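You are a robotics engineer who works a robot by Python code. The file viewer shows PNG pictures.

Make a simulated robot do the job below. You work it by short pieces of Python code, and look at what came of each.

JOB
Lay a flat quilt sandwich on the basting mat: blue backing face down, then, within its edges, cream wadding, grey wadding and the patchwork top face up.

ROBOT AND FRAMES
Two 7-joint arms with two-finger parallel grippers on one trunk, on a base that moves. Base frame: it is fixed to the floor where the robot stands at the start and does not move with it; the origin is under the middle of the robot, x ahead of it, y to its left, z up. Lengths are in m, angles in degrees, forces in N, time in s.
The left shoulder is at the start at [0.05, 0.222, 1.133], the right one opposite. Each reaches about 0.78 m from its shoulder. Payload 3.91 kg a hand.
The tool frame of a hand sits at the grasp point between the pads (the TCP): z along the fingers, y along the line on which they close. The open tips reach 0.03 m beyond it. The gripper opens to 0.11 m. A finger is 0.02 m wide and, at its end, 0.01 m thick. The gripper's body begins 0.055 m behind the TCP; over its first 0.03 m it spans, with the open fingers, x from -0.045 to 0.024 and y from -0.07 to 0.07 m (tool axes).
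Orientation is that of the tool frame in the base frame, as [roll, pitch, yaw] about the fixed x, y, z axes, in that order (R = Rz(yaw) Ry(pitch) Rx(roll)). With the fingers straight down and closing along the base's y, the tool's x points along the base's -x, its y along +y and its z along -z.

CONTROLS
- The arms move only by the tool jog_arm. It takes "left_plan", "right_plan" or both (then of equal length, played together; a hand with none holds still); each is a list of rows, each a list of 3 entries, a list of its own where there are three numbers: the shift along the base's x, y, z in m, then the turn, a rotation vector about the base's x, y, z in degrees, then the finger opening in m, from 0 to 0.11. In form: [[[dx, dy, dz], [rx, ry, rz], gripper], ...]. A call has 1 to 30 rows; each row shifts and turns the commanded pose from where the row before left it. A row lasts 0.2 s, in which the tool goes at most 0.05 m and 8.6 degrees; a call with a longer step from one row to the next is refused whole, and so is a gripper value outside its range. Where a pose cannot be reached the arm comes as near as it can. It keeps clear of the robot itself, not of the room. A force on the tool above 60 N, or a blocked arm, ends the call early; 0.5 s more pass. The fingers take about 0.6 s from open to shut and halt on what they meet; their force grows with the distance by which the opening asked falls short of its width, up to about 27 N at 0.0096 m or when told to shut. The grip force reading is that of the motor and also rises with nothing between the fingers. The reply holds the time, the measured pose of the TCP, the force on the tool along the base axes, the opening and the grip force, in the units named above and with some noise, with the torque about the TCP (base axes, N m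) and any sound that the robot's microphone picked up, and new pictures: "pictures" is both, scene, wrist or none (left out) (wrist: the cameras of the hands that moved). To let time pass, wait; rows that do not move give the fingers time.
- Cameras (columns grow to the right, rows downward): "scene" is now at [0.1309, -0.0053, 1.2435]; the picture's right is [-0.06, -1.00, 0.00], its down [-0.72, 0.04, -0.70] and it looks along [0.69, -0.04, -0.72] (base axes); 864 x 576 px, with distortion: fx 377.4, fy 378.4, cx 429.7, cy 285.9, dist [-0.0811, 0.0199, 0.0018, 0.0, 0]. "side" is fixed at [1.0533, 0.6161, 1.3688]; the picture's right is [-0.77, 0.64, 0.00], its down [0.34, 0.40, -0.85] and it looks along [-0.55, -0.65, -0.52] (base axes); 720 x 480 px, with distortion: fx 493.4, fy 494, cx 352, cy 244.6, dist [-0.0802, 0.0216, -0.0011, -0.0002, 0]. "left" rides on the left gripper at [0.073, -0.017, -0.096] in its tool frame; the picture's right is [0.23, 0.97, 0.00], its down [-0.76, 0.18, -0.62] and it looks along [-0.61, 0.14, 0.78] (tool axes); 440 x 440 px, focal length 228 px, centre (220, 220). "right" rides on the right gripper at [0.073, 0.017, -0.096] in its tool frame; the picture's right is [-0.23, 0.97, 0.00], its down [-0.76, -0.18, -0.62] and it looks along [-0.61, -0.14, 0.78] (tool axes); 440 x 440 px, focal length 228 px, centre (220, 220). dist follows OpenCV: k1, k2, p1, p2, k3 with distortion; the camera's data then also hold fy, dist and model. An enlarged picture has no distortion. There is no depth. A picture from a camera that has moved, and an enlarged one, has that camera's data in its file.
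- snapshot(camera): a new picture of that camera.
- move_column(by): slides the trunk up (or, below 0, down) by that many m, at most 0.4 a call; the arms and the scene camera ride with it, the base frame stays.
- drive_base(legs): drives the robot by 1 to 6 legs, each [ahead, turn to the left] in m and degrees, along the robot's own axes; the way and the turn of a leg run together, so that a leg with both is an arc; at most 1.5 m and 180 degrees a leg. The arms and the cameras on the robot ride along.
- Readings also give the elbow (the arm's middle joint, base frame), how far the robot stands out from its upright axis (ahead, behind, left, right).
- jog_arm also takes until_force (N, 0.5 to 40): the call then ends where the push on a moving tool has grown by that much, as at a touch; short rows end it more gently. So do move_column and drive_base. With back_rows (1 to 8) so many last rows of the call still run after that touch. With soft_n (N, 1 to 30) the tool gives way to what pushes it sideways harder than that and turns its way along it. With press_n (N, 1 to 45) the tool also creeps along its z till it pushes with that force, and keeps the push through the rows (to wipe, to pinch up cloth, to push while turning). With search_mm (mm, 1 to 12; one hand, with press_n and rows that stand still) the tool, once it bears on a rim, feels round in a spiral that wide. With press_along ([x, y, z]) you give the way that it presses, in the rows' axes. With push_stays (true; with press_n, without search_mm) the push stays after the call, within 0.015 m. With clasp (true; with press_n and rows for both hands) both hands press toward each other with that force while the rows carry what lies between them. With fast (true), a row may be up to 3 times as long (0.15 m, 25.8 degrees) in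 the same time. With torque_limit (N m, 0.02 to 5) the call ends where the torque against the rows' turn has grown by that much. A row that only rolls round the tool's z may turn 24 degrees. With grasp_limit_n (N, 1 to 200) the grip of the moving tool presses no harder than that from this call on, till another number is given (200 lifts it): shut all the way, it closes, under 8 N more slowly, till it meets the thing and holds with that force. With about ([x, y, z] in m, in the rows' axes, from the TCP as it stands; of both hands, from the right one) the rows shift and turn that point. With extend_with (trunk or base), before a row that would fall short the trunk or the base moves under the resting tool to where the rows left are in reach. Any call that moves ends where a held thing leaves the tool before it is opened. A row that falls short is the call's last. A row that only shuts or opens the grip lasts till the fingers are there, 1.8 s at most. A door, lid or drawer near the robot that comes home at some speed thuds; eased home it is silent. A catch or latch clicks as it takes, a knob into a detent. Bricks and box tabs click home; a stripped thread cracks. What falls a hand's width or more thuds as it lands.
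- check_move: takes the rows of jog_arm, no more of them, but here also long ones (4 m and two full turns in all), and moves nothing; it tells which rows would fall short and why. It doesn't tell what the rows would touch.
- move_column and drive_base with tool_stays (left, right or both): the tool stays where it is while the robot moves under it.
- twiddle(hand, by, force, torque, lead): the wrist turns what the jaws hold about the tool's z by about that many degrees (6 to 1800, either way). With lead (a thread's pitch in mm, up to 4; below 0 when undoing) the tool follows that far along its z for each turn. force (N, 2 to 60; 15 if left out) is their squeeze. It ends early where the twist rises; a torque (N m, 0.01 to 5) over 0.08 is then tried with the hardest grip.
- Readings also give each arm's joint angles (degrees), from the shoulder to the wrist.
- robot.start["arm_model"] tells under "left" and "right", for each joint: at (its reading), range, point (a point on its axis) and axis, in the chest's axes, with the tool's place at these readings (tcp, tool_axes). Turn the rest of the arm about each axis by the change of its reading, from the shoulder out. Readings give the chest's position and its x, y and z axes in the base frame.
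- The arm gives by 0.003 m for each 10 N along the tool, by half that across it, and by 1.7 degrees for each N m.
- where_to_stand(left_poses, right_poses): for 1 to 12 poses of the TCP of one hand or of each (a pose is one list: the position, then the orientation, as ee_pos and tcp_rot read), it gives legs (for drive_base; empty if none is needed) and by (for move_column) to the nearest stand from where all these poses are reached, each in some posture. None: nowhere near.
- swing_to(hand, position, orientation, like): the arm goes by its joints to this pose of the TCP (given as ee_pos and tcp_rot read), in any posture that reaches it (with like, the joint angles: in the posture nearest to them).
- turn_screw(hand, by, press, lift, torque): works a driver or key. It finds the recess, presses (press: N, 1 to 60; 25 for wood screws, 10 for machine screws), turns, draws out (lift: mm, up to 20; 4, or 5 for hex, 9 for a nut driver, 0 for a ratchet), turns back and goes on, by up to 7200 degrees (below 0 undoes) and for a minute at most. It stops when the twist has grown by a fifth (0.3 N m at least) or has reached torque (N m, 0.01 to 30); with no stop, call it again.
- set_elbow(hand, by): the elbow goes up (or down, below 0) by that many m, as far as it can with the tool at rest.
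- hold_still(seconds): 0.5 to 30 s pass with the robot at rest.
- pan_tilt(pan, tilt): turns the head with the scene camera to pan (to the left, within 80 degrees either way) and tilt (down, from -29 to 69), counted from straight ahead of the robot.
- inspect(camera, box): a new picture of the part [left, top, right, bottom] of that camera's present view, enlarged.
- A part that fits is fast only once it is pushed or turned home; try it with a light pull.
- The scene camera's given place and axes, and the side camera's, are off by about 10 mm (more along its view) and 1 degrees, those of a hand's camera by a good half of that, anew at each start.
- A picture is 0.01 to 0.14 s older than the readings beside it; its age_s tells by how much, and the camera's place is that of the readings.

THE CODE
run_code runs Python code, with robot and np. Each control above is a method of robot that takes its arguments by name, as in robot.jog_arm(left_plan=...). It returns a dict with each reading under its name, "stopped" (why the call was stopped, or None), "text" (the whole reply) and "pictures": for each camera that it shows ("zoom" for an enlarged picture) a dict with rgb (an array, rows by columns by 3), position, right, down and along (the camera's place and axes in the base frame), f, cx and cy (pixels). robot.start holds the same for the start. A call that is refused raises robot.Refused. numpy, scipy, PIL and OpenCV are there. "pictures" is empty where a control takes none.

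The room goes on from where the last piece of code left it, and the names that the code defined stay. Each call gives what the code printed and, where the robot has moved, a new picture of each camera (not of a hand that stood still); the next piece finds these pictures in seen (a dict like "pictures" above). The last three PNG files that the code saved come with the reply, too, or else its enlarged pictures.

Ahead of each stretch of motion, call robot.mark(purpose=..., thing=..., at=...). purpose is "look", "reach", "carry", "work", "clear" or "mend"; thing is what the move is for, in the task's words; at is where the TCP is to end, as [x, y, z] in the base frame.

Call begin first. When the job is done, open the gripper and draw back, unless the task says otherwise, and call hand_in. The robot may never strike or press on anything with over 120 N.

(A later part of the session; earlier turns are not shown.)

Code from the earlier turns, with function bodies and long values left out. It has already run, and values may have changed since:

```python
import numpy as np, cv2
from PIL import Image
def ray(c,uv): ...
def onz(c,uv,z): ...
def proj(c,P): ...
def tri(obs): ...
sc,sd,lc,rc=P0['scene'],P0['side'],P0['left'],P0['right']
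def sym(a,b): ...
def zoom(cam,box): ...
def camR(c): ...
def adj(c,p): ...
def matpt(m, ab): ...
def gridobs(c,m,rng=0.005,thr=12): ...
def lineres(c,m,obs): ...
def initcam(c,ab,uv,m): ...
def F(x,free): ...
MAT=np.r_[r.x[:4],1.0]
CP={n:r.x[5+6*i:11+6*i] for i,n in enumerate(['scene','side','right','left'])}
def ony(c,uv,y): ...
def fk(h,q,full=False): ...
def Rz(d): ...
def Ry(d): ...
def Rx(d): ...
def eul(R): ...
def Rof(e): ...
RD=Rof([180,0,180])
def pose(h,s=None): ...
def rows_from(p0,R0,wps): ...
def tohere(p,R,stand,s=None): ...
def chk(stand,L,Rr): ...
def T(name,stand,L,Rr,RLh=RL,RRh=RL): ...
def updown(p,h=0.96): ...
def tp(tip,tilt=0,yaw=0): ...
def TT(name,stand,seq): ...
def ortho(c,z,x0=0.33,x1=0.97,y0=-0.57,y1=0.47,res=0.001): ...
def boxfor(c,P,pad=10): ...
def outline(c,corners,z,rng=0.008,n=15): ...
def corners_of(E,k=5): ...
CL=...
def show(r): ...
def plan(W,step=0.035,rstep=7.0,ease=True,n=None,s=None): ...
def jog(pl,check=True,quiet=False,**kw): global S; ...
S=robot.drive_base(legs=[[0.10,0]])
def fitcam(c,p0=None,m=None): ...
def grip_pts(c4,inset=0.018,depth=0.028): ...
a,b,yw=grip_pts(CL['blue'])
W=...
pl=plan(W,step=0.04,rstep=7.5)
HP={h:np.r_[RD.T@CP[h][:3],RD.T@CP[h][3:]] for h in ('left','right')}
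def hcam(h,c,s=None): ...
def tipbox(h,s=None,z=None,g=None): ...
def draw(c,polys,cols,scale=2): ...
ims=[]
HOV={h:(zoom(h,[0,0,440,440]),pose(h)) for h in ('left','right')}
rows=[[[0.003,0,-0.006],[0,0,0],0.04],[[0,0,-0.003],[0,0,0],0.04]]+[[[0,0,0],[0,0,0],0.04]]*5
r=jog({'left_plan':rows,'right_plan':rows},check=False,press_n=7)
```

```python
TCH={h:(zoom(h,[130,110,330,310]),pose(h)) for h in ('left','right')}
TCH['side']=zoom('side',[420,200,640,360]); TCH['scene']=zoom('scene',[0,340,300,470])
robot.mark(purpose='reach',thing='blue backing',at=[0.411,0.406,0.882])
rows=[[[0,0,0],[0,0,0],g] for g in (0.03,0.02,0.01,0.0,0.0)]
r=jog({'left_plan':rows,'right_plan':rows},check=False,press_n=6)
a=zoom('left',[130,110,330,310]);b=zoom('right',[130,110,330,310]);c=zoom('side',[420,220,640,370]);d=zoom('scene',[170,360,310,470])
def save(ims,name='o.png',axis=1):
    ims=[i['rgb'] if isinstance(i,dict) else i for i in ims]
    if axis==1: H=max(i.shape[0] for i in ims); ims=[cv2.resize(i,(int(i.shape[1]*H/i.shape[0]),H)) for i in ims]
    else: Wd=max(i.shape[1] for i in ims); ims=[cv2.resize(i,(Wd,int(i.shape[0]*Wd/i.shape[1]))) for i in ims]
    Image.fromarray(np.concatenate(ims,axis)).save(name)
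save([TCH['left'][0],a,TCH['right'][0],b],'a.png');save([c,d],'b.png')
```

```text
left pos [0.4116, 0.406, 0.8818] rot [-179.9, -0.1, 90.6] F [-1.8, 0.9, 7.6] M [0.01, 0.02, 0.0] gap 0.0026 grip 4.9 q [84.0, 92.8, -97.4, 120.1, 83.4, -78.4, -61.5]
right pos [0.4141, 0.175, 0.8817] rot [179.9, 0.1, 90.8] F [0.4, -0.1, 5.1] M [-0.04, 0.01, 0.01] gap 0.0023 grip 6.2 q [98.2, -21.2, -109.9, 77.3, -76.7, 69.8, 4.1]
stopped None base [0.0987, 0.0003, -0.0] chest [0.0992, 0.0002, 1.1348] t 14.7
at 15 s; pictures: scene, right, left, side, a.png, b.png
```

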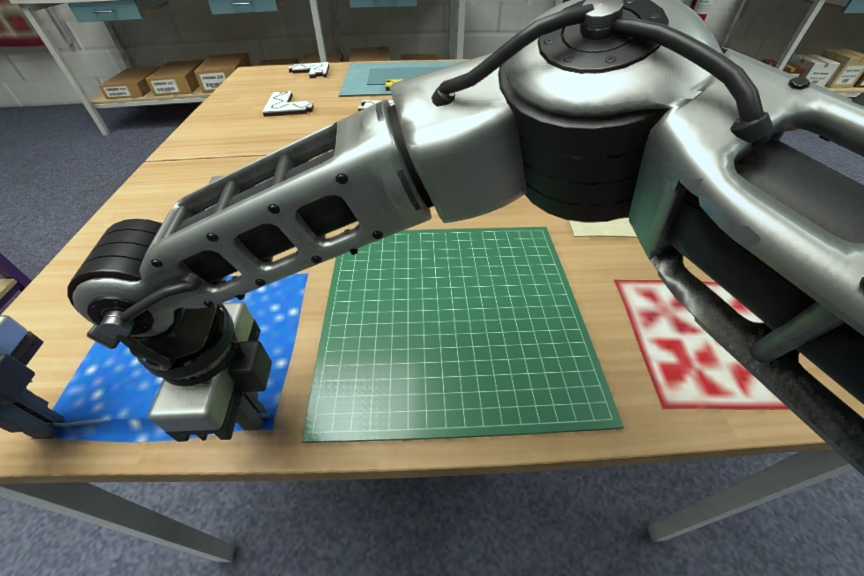

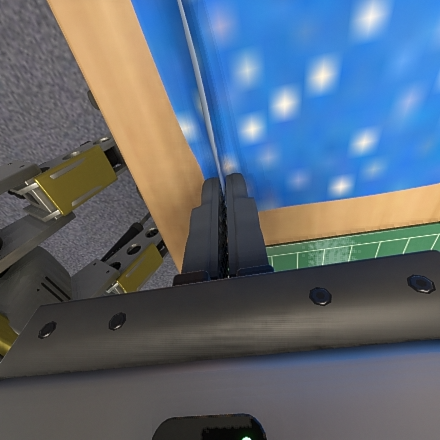

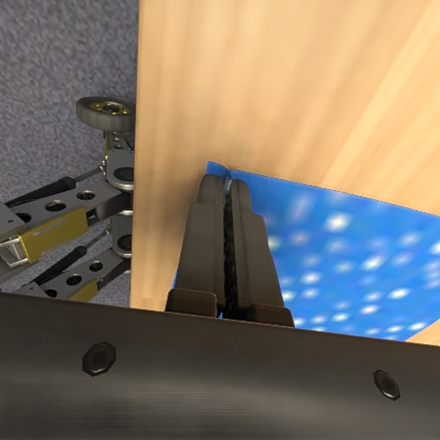

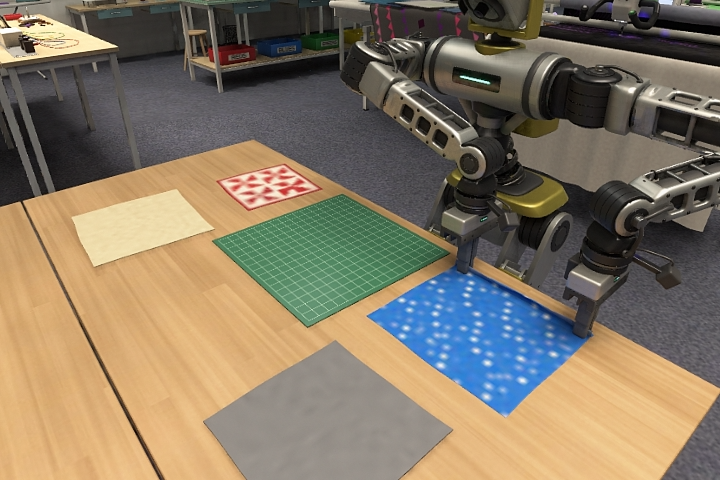

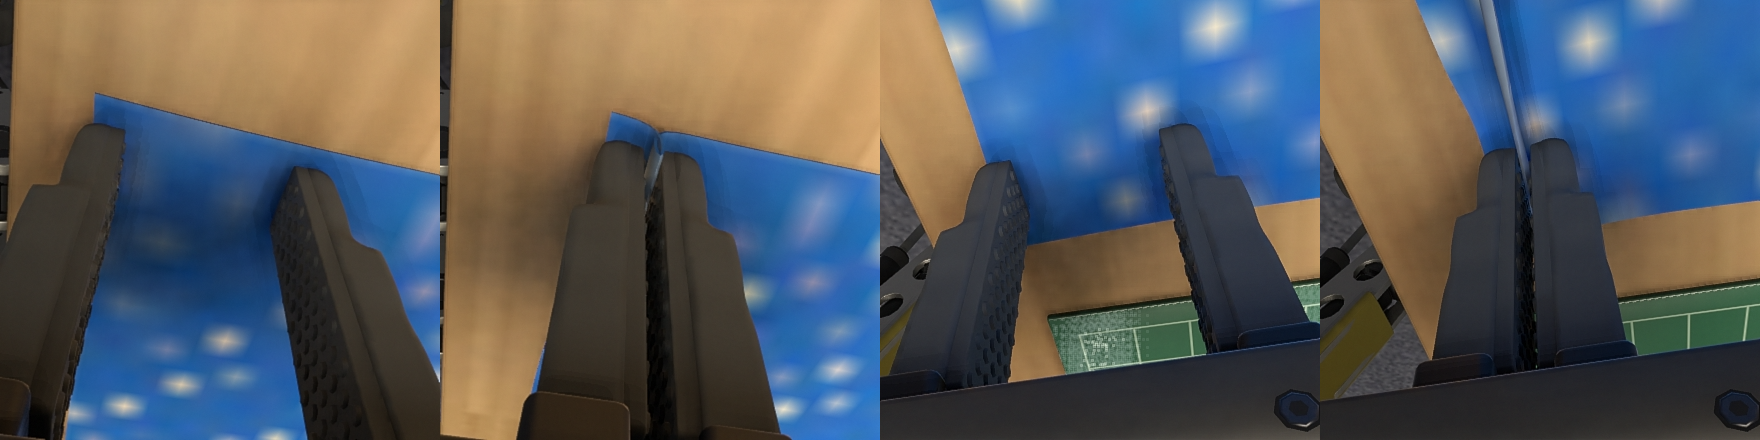

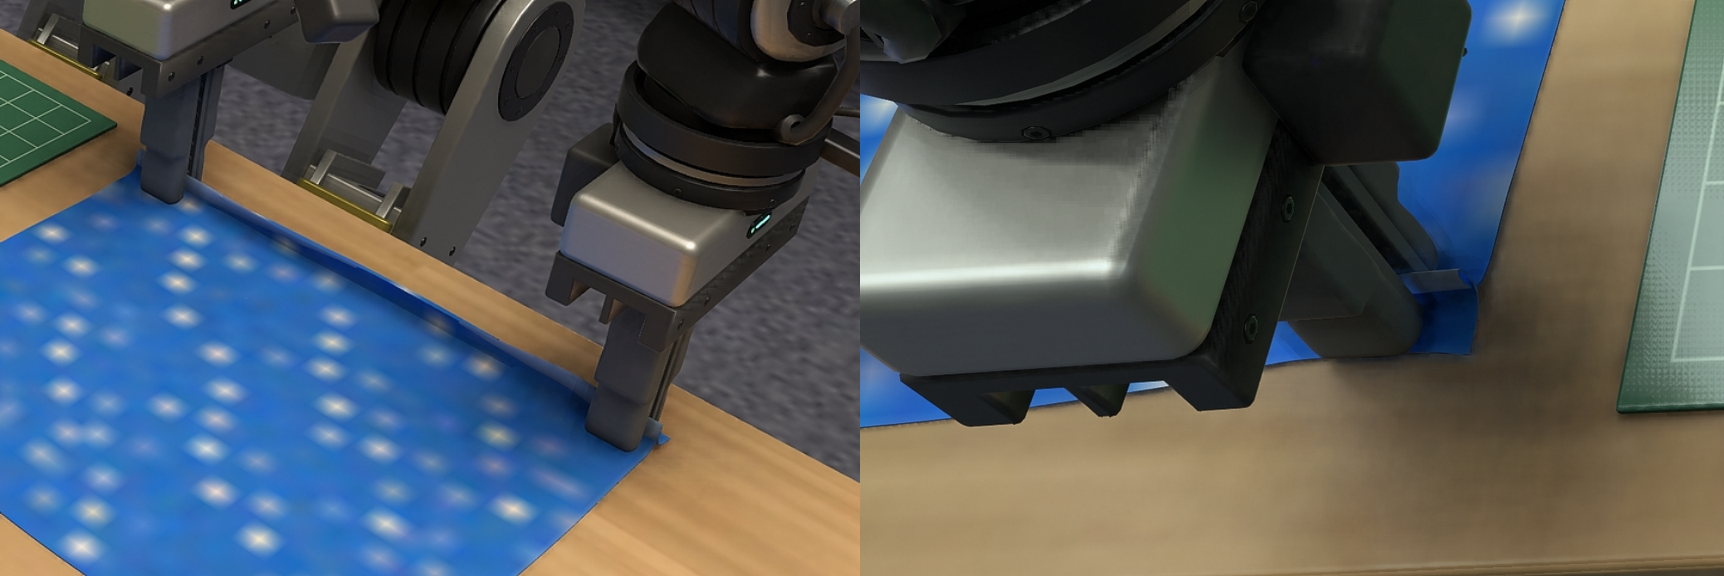

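```python
DZ=0.854-MAT[2]; print(DZ)
def shifted(cam,c,d): 
    p=CP[cam].copy(); p[:3]+=d; return adj(c,p)
fake={h+'_ee_pos':TCH[h][1][0] for h in ('left','right')}; fake.update({h+'_tcp_rot':eul(TCH[h][1][1]) for h in ('left','right')}); fake.update({h+'_finger_gap':0.04 for h in ('left','right')})
ims=[]
for cam,boxes in (('side',[(90,140,230,240),(440,330,600,440)]),('scene',[(20,210,180,350),(620,180,790,340)])):
    c=shifted(cam,TCH[cam],np.array([0.003,0.002,DZ]))
    polys=tipbox('left',fake)+tipbox('right',fake)
    im=draw(c,polys,[(255,0,0)]*4,scale=3)
    for h in ('right','left'):
        uv=proj(c,TCH[h][1][0]-[0,0,0.03])[0]*3; x,y=np.int32(uv); 
        pad=np.pad(im,((300,300),(300,300),(0,0))); ims.append(pad[y+50:y+550,x+50:x+550])
save(ims,'o.png')
```

```text
-0.0046895778159871115
at 15 s; pictures: o.png
```

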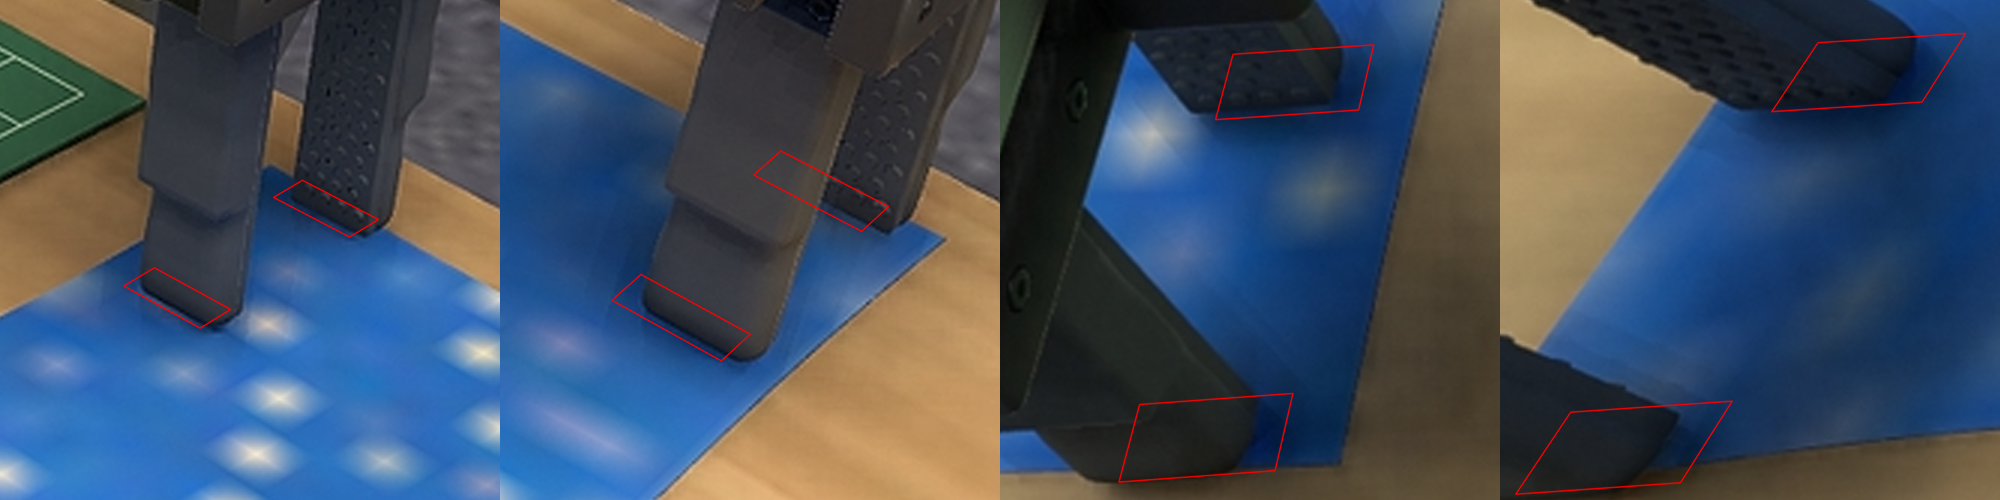

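```python
D=np.array([0.003,-0.002,DZ])
for cam in ('scene','side'): CP[cam]=CP[cam]+np.r_[D,0,0,0]
MAT=MAT+np.r_[D,0,0]; CL={k:(np.array(v)+D[:2]) for k,v in CL.items()}
CL['cream']=np.array([[0.694,-0.2635],[0.675,-0.508],[0.9194,-0.526],[0.9383,-0.283]])+D[:2]
CL['grey']=np.array([[0.7002,0.3922],[0.710,0.169],[0.9342,0.1784],[0.924,0.4015]])+D[:2]
CL['top']=np.array([[0.398,-0.2704],[0.3785,-0.4685],[0.5766,-0.4885],[0.5959,-0.290]])+D[:2]
sdA=adj(sd,CP['side']); TZ=0.851; MYAW=np.degrees(MAT[3]); print(MAT,MYAW)
def pair(seq,w,g=0.0):
    """seq of (x,y,z of the point midway between the fingertips, tilt, yaw[,gap])"""
    W={'left':[],'right':[]}
    for q in seq:
        x,y,z,t,yw=q[:5]; gg=q[5] if len(q)>5 else g; e=Rz(yw)@[0,w/2,0]
        W['left'].append((*tp(np.array([x,y,z])+e,t,yw),gg)); W['right'].append((*tp(np.array([x,y,z])-e,t,yw),gg))
    return W
def tips(s=None):
    return {h:pose(h,s)[0]+0.03*pose(h,s)[1][:,2] for h in ('left','right')}
t=tips(); WB=np.linalg.norm(t['left']-t['right']); print(t,WB)
WB-=0.001
seq=[(0.425,0.29,0.90,0,0.7),(0.465,0.285,1.02,10,0.7),(0.475,0.25,1.095,18,0.5),(0.45,0.10,1.105,18,0),(0.42,-0.048,1.10,17,MYAW)]
pl=plan(pair(seq,WB),step=0.03);print(len(pl['left_plan']))
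robot.mark(purpose='carry',thing='blue backing',at=[0.412,0.067,1.129])
r=jog(pl)
```

```text
[ 0.5552 -0.0534  0.854  -0.0151  1.    ] -0.863968681818527
{'left': array([0.4115, 0.4061, 0.8518]), 'right': array([0.4142, 0.1749, 0.8517])} 0.23111814634143293
23
left pos [0.4117, 0.068, 1.1261] rot [163.1, 0.2, 89.4] F [-1.0, 0.4, 0.1] M [0.0, 0.03, -0.01] gap 0.0026 grip 4.5 q [116.1, 29.3, -76.2, 123.7, 107.0, -100.0, 6.4]
right pos [0.4102, -0.1616, 1.1267] rot [163.1, -0.2, 89.2] F [0.7, 0.2, 0.2] M [0.02, 0.0, 0.01] gap 0.0023 grip 5.5 q [129.5, 51.8, -89.1, 132.0, -67.1, 94.5, -8.0]
stopped None base [0.1001, 0.0004, 0.2] chest [0.0985, 0.0002, 1.1324] t 19.8
at 20 s; pictures: scene, right, left, side
```

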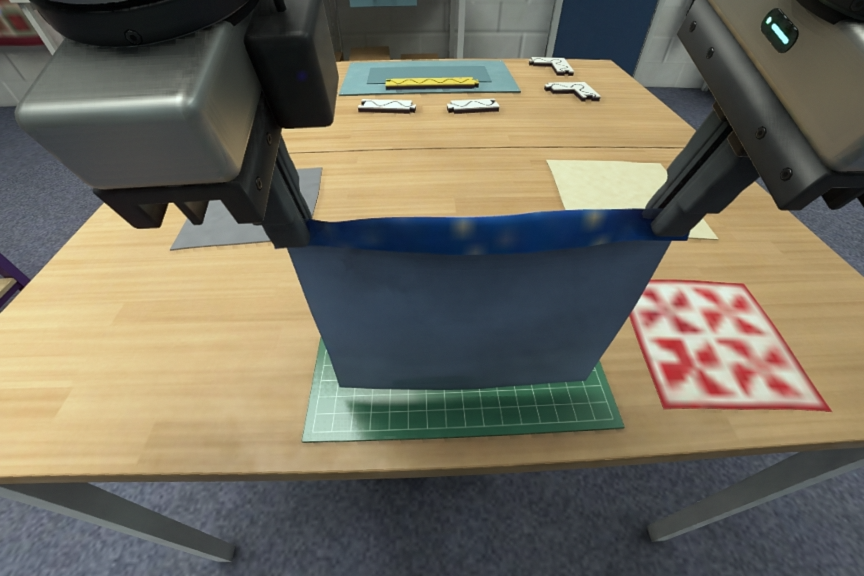

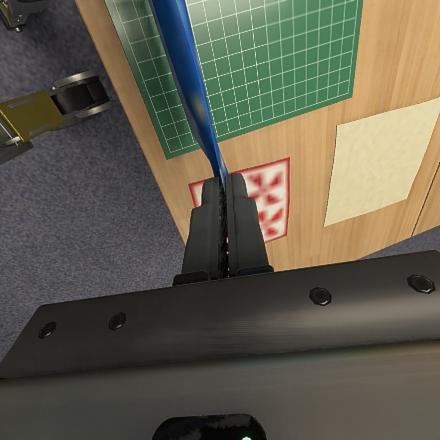

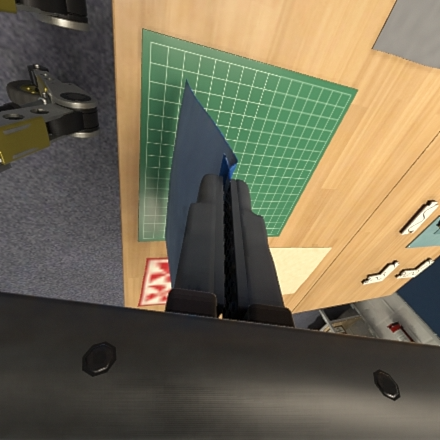

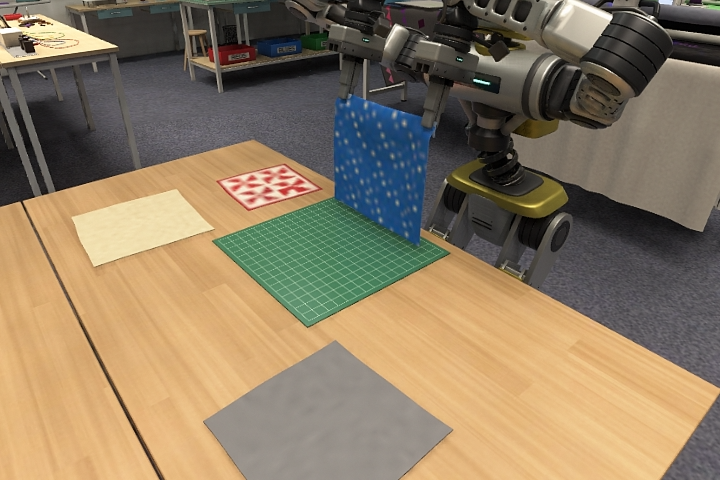

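```python
def cams(s=None):
    s=s or seen
    return adj(s['scene'],CP['scene']),adj(s['side'],CP['side'])
c1,c2=cams()
print('bl',tri([(c1,(339,386)),(c2,(418,245))]));print('br',tri([(c1,(586,380)),(c2,(335,197))]))
print('mid',onz(c1,(470,389),0.875),tips())
a=zoom('scene',[260,180,700,420]);b=zoom('side',[300,70,470,260]);save([a,b],'a.png')
```

```text
bl (array([0.4399, 0.0811, 0.8732]), array([0.0011, 0.0011]))
br (array([ 0.4311, -0.1876,  0.8719]), array([0.0001, 0.0001]))
mid [ 0.4273 -0.0583  0.875 ] {'left': array([0.4204, 0.0678, 1.0974]), 'right': array([ 0.4189, -0.1616,  1.098 ])}
at 20 s; pictures: a.png
```

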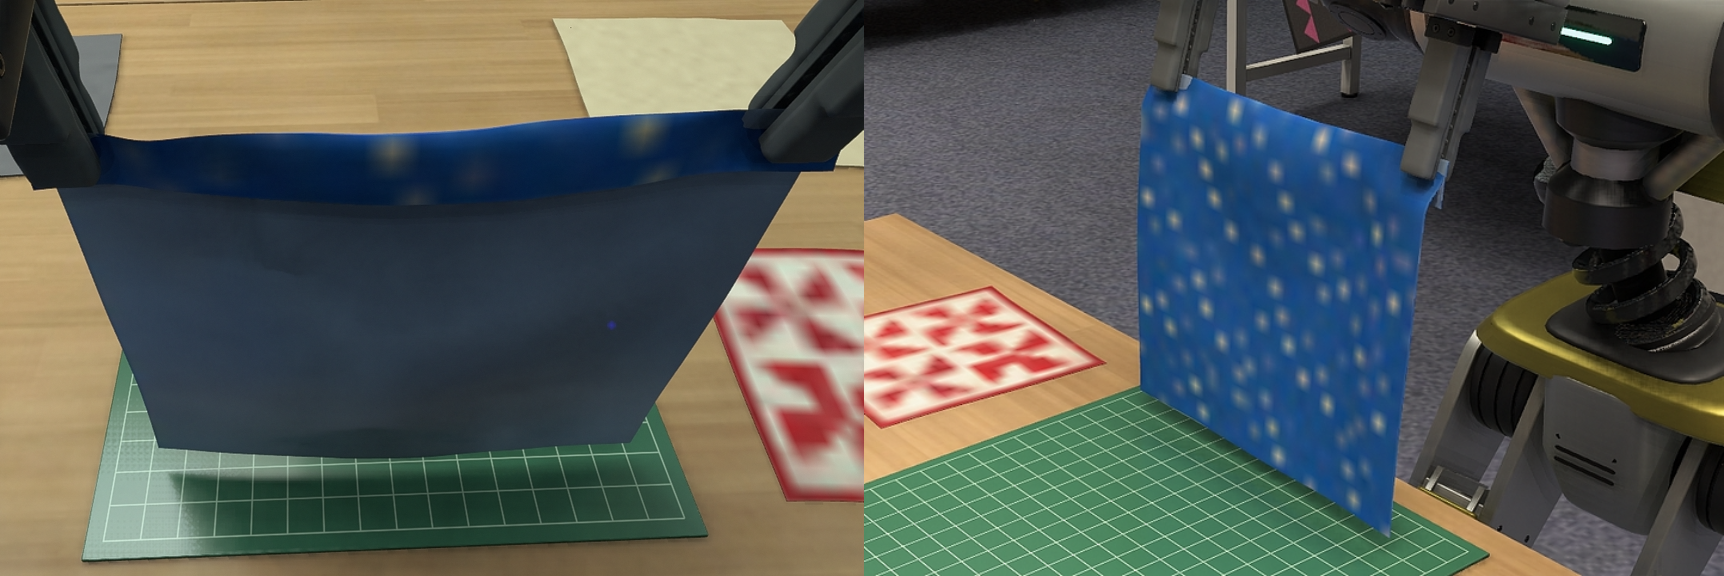

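```python
y0=-0.0475
seq=[(0.413,y0,1.082,16,MYAW),(0.433,y0,1.066,14,MYAW),(0.474,y0-.001,1.04,9,MYAW),(0.527,y0-.002,0.995,2,MYAW),(0.582,y0-.003,0.94,-6,MYAW),(0.620,y0-.003,0.897,-11,MYAW)]
for tl in (-10,-15,-20,-25):
    W=pair(seq+[(0.645,y0-.003,0.865,tl,MYAW),(0.66,y0-.003,0.90,tl*0.5,MYAW)],WB)
    print(tl,robot.check_move(**{h+'_plan':rows_from(*pose(h),W[h]) for h in W})['text'][:200])
pl=plan(pair(seq,WB),step=0.02);print(len(pl['left_plan']))
robot.mark(purpose='carry',thing='blue backing',at=[0.627,0.064,0.926])
r=jog(pl)
```

```text
-10 every row is in reach
-15 every row is in reach
-20 left hand would fall short: row 7 (row 7: the arm is stretched; short by 0.008 m and 2.0 degrees; another posture of the arm reaches the last pose; with extend_with the robot looks for a place from wh
-25 left hand would fall short: row 7, 8 (row 7: the arm is stretched; short by 0.017 m and 5.0 degrees; another posture of the arm reaches the last pose; with extend_with the robot looks for a place from
20
left pos [0.6276, 0.0653, 0.925] rot [-169.4, 0.0, 88.9] F [-0.2, -0.5, -0.6] M [-0.03, -0.03, -0.01] gap 0.0026 grip 4.9 q [88.4, 9.9, -91.4, 55.3, 97.1, -95.4, -45.7]
right pos [0.6232, -0.1673, 0.926] rot [-168.9, 0.0, 89.3] F [-0.4, 0.2, -0.2] M [0.01, -0.02, 0.01] gap 0.0023 grip 6.0 q [95.5, 25.5, -104.4, 65.8, -73.3, 89.8, -50.9]
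stopped None base [0.1, 0.0004, 0.2] chest [0.1008, -0.0004, 1.1319] t 24.9
at 25 s; pictures: scene, right, left, side
```

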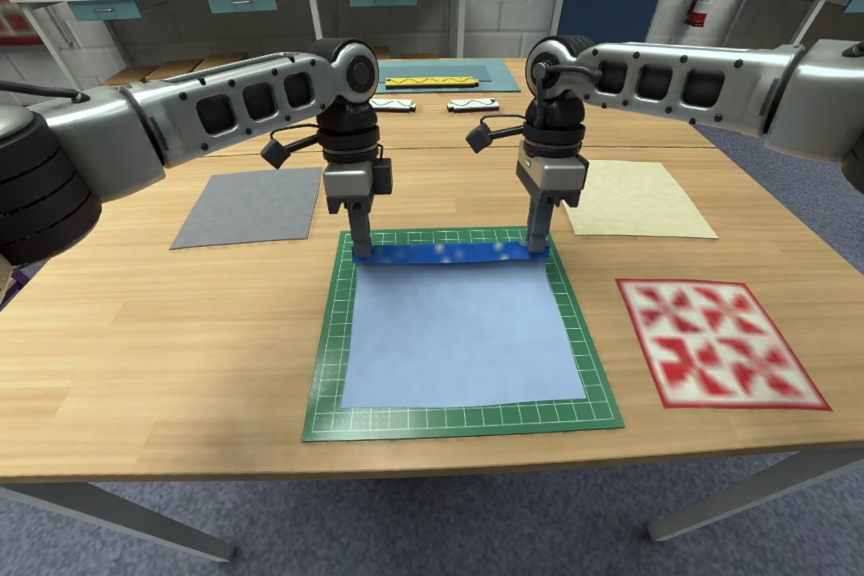

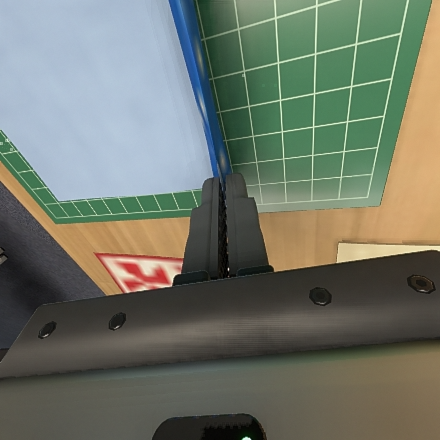

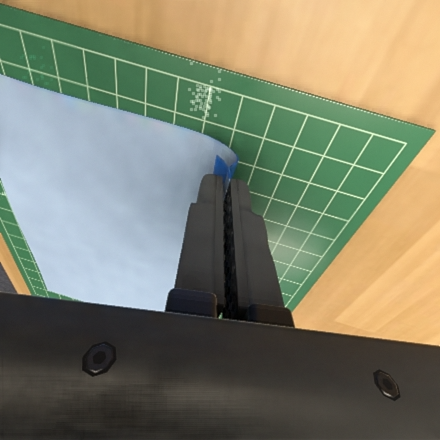

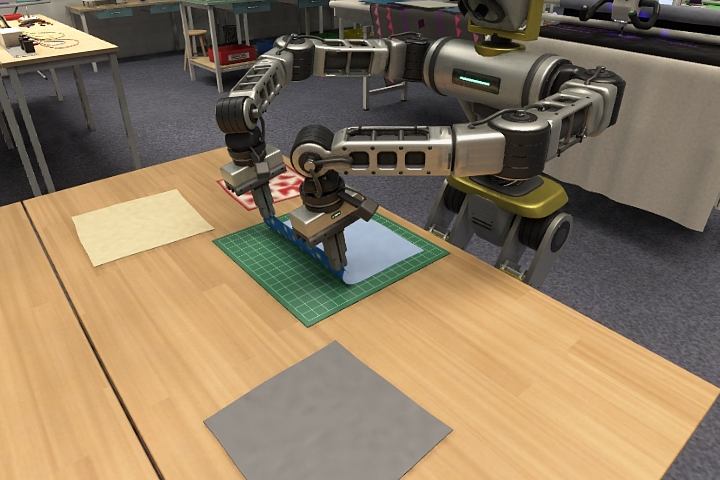

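```python
c1,c2=cams()
print(onz(c1,(341,407),0.855),onz(c1,(586,398),0.855),onz(c1,(465,409),0.855),tips())
a=zoom('side',[250,180,440,310]);b=zoom('left',[160,100,300,240]);c=zoom('scene',[310,220,620,430]);save([a,b,c],'a.png')
```

```text
[0.4231 0.0811 0.855 ] [ 0.4176 -0.1883  0.855 ] [ 0.4138 -0.0528  0.855 ] {'left': array([0.6221, 0.0654, 0.8955]), 'right': array([ 0.6174, -0.1672,  0.8966])}
at 25 s; pictures: none, as the robot has not moved
```

View /workdir/runs/start0/a.png

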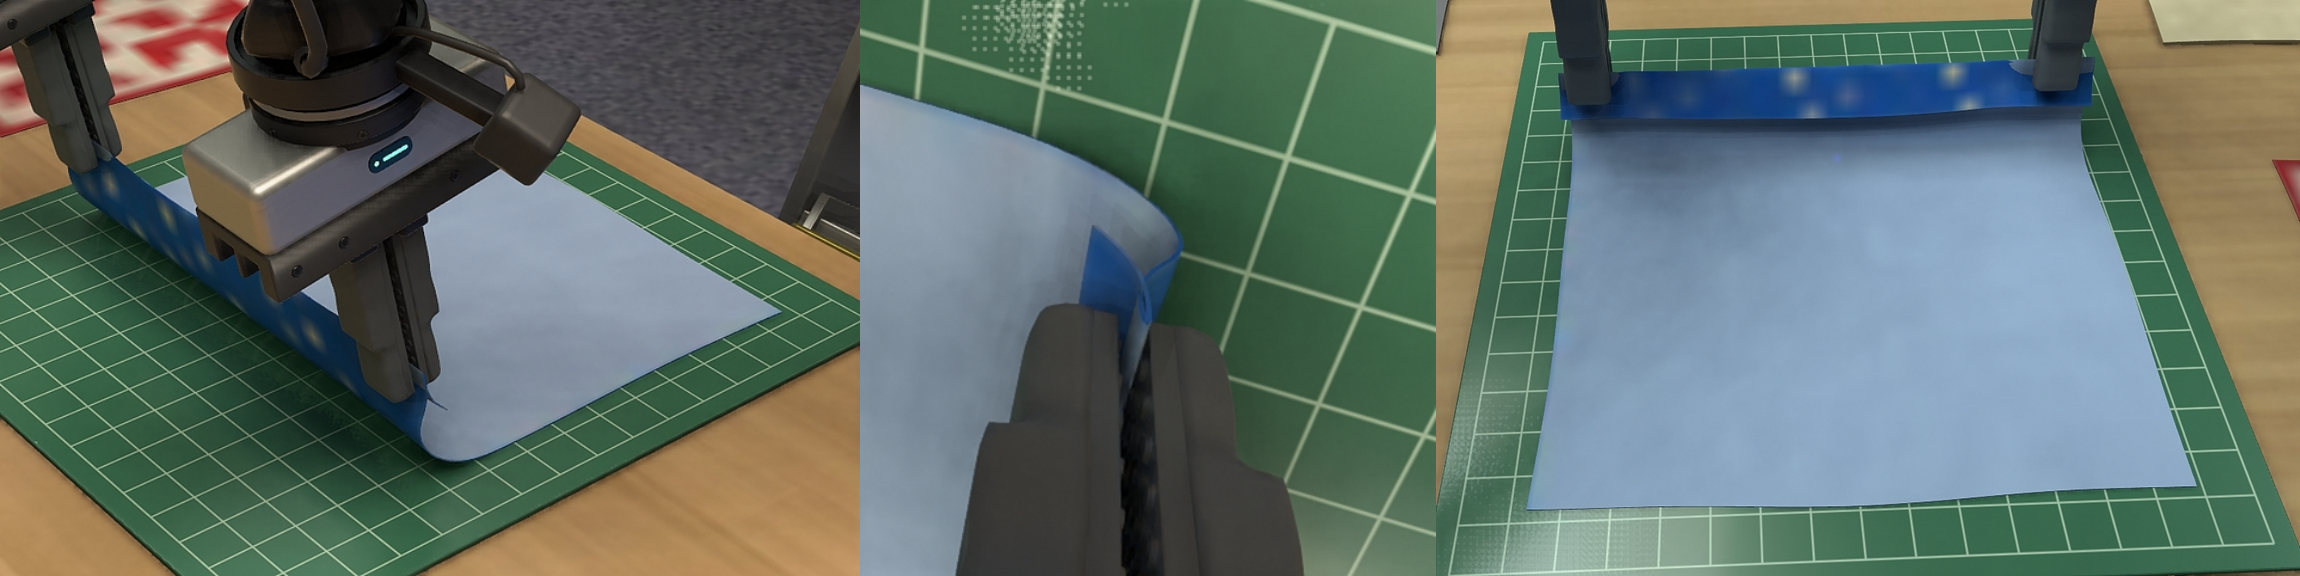

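```python
t=tips(); ym=(t['left'][1]+t['right'][1])/2
pl=plan(pair([(0.633,ym,0.880,-13,MYAW),(0.640,ym,0.868,-14,MYAW)],WB+0.001),step=0.012)
robot.mark(purpose='carry',thing='blue backing',at=[0.649,0.065,0.897])
r=jog(pl,quiet=True); print(len(pl['left_plan']),tips())
pre=zoom('side',[270,210,390,320])
pl=plan(pair([(0.646,ym,0.872,-11,MYAW,0.025),(0.652,ym,0.88,-7,MYAW,0.05),(0.662,ym,0.91,0,MYAW,0.05),(0.655,ym,0.96,5,MYAW,0.05)],WB),step=0.012,rstep=3,n=8)
robot.mark(purpose='clear',thing='blue backing',at=[0.654,0.065,0.99])
r=jog(pl)
a=zoom('side',[200,180,460,340]);c=zoom('scene',[295,215,635,450]);save([pre,a,c],'b2.png')
```

```text
6 {'left': array([0.641 , 0.0641, 0.8704]), 'right': array([ 0.6392, -0.1655,  0.8667])}
left pos [0.6554, 0.0651, 0.9896] rot [175.1, 0.2, 89.3] F [-0.4, 0.0, -1.3] M [0.0, -0.02, 0.02] gap 0.05 grip 0.1 q [96.3, 14.1, -92.1, 64.8, 92.2, -88.8, -40.1]
right pos [0.6482, -0.1664, 0.9913] rot [175.1, 0.2, 89.1] F [0.8, 0.1, 0.1] M [0.01, -0.01, 0.0] gap 0.0496 grip 0.1 q [103.3, 29.6, -102.9, 75.2, -80.9, 83.7, -44.8]
stopped None base [0.1001, 0.0004, 0.2] chest [0.1007, -0.0, 1.1341] t 28.8
at 29 s; pictures: scene, right, left, side
```

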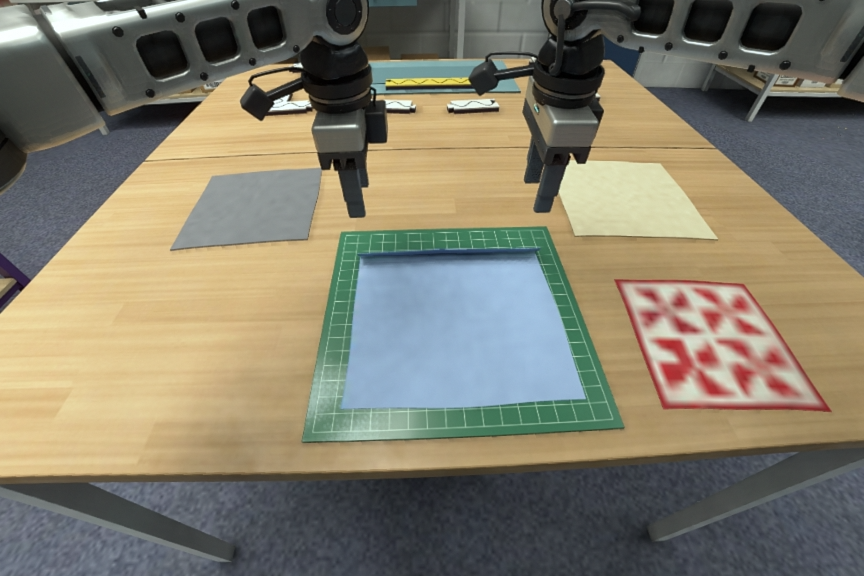

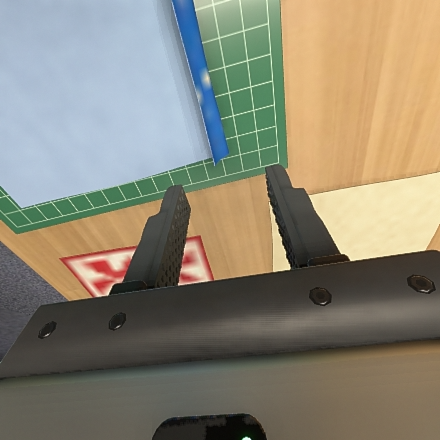

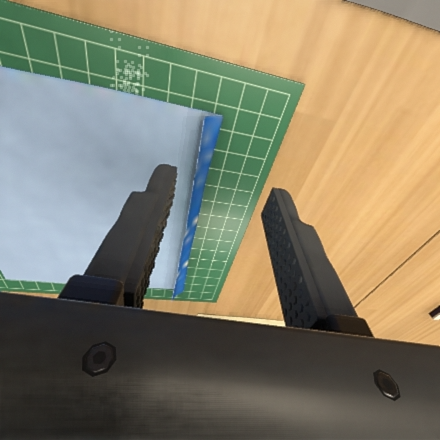

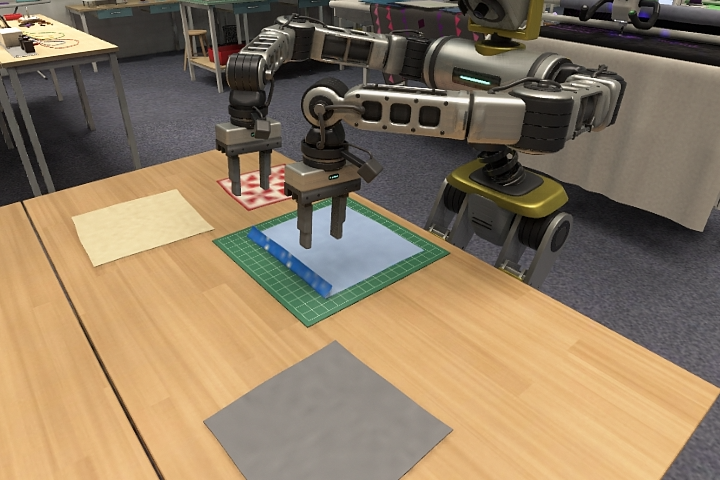

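```python
a=zoom('side',[290,260,360,310]);b=zoom('left',[170,90,250,170]);c=zoom('right',[170,110,250,190]);d=zoom('scene',[340,230,420,283])
save([a,b,c],'crease1.png'); save([pre,d],'crease2.png')
Zs={'a':a,'b':b,'c':c,'d':d}
```

```text
at 29 s; pictures: crease1.png, crease2.png
```

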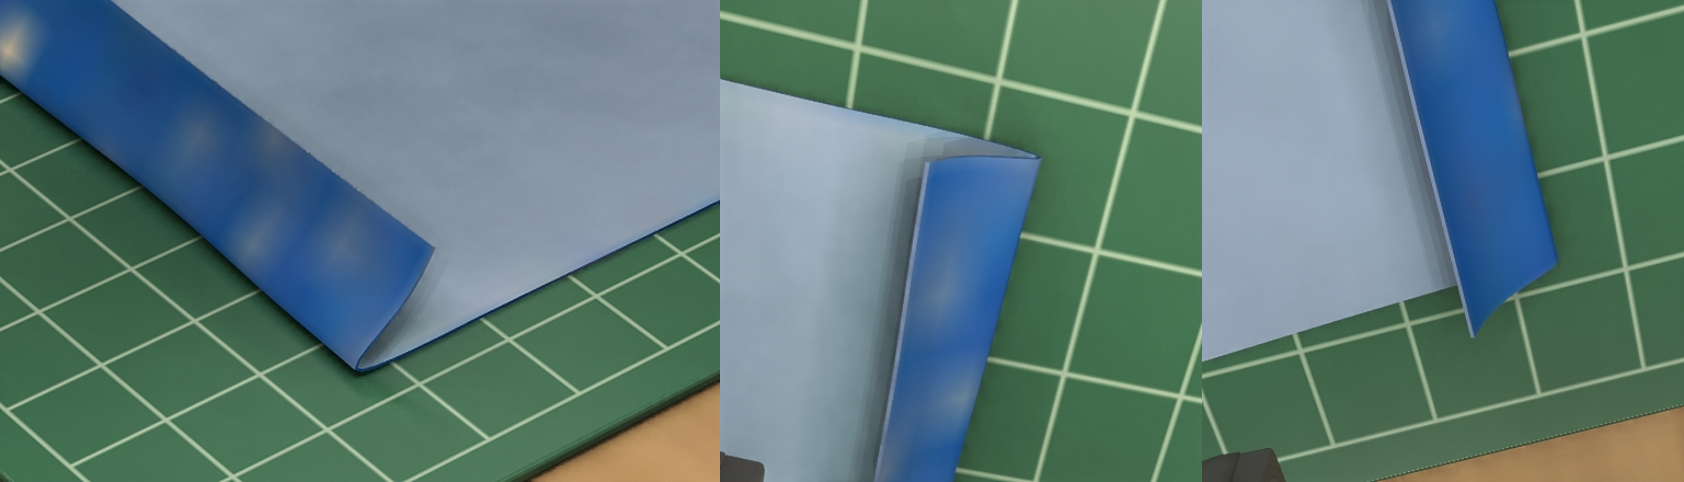

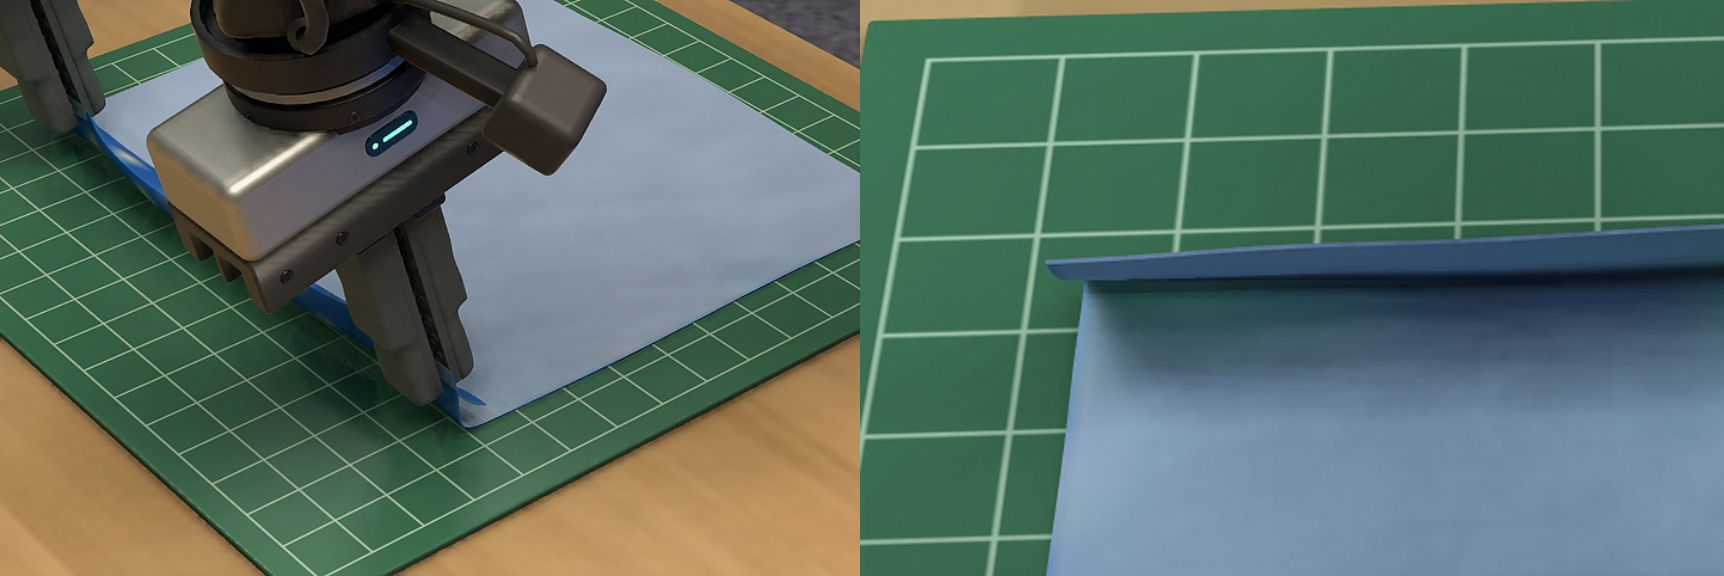

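View /workdir/runs/start0/b2.png

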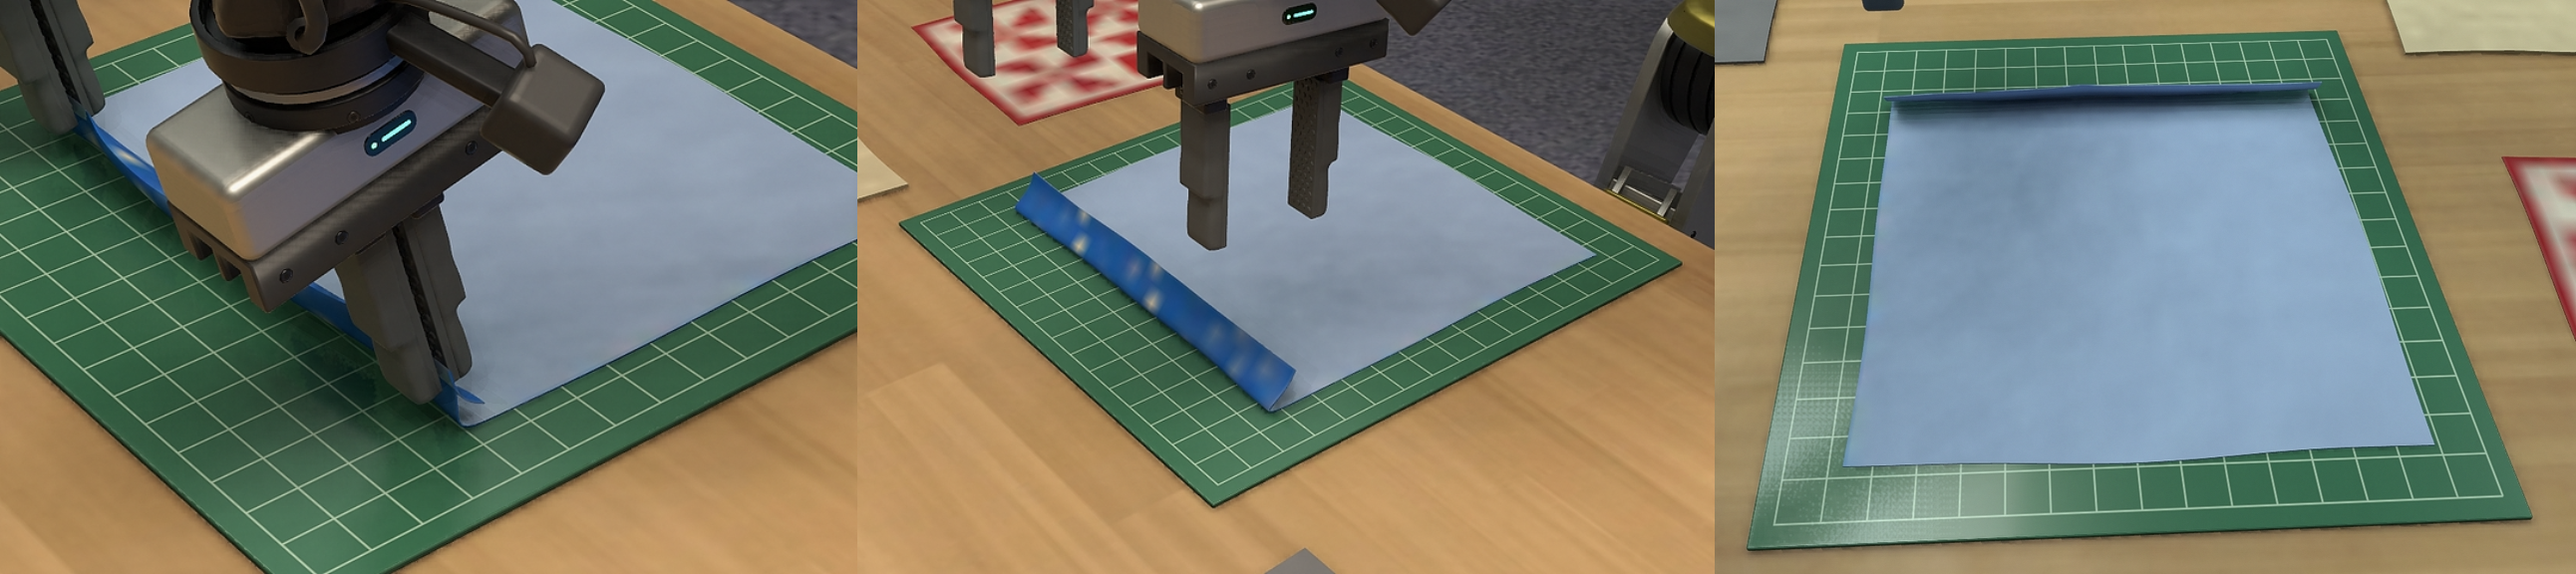

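```python
def flap():
    a=zoom('side',[290,260,360,310]);b=zoom('left',[170,90,250,170]);return a,b
a0,b0=flap()
S=robot.hold_still(seconds=4)
a1,b1=flap()
save([a0,a1,b1],'crease3.png'); print(S['clock'])
A=adj(Zs['a'],CP['side']);Dd=adj(Zs['d'],CP['scene']);B=hcam('left',Zs['b'])
print(tri([(A,(434,247)),(Dd,((1047-860)*864/864,262))]))
print(onz(A,(358,371),0.856))
```

```text
32.8
(array([0.6476, 0.0779, 0.8749]), array([0.0002, 0.0002]))
[0.6648 0.0778 0.856 ]
at 33 s; pictures: scene, side, crease3.png
```

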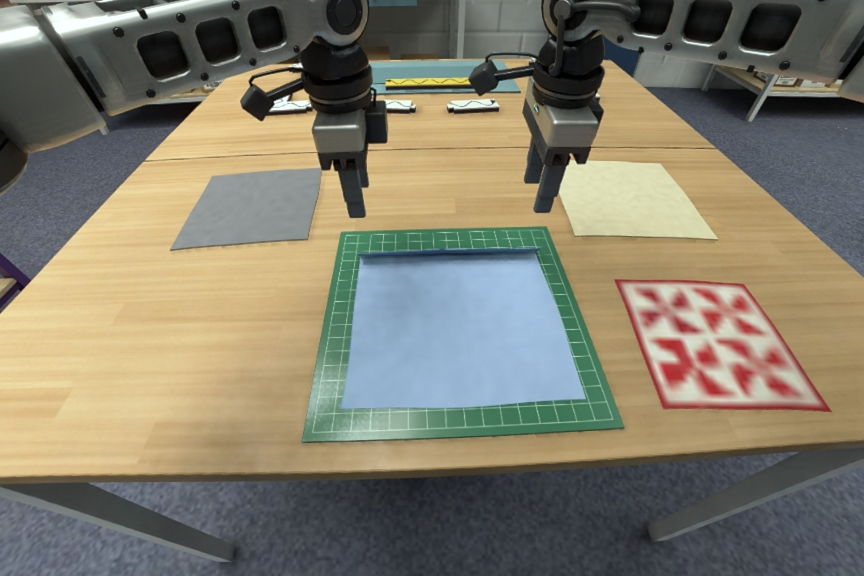

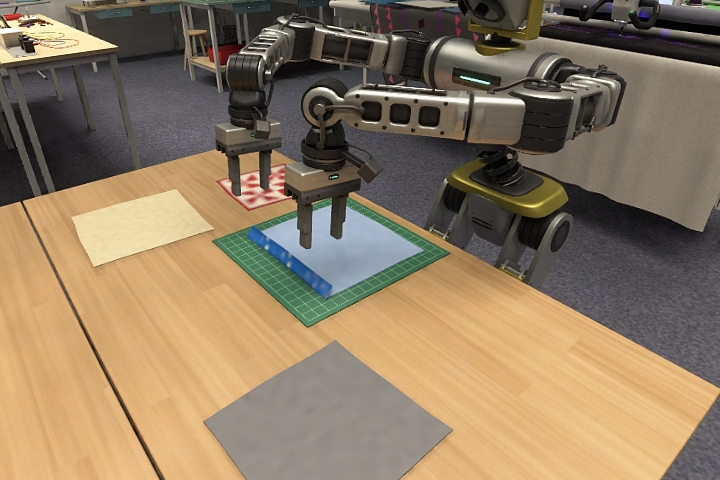

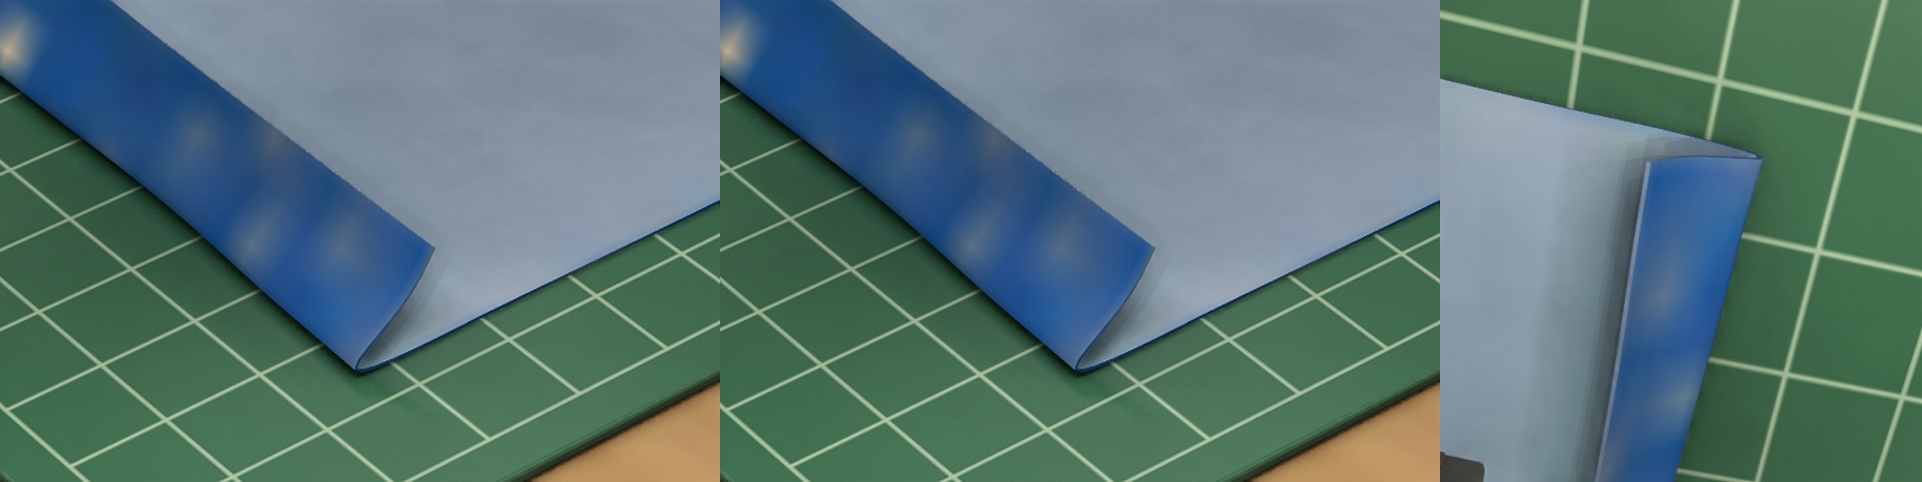

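```python
a=zoom('side',[235,215,345,305]);b=zoom('right',[100,0,280,180]);c=zoom('scene',[440,225,560,285])
save([a,b,c],'crease4.png')
Cc=adj(c,CP['scene']);Aa=adj(a,CP['side'])
```

```text
at 33 s; pictures: none, as the robot has not moved
```

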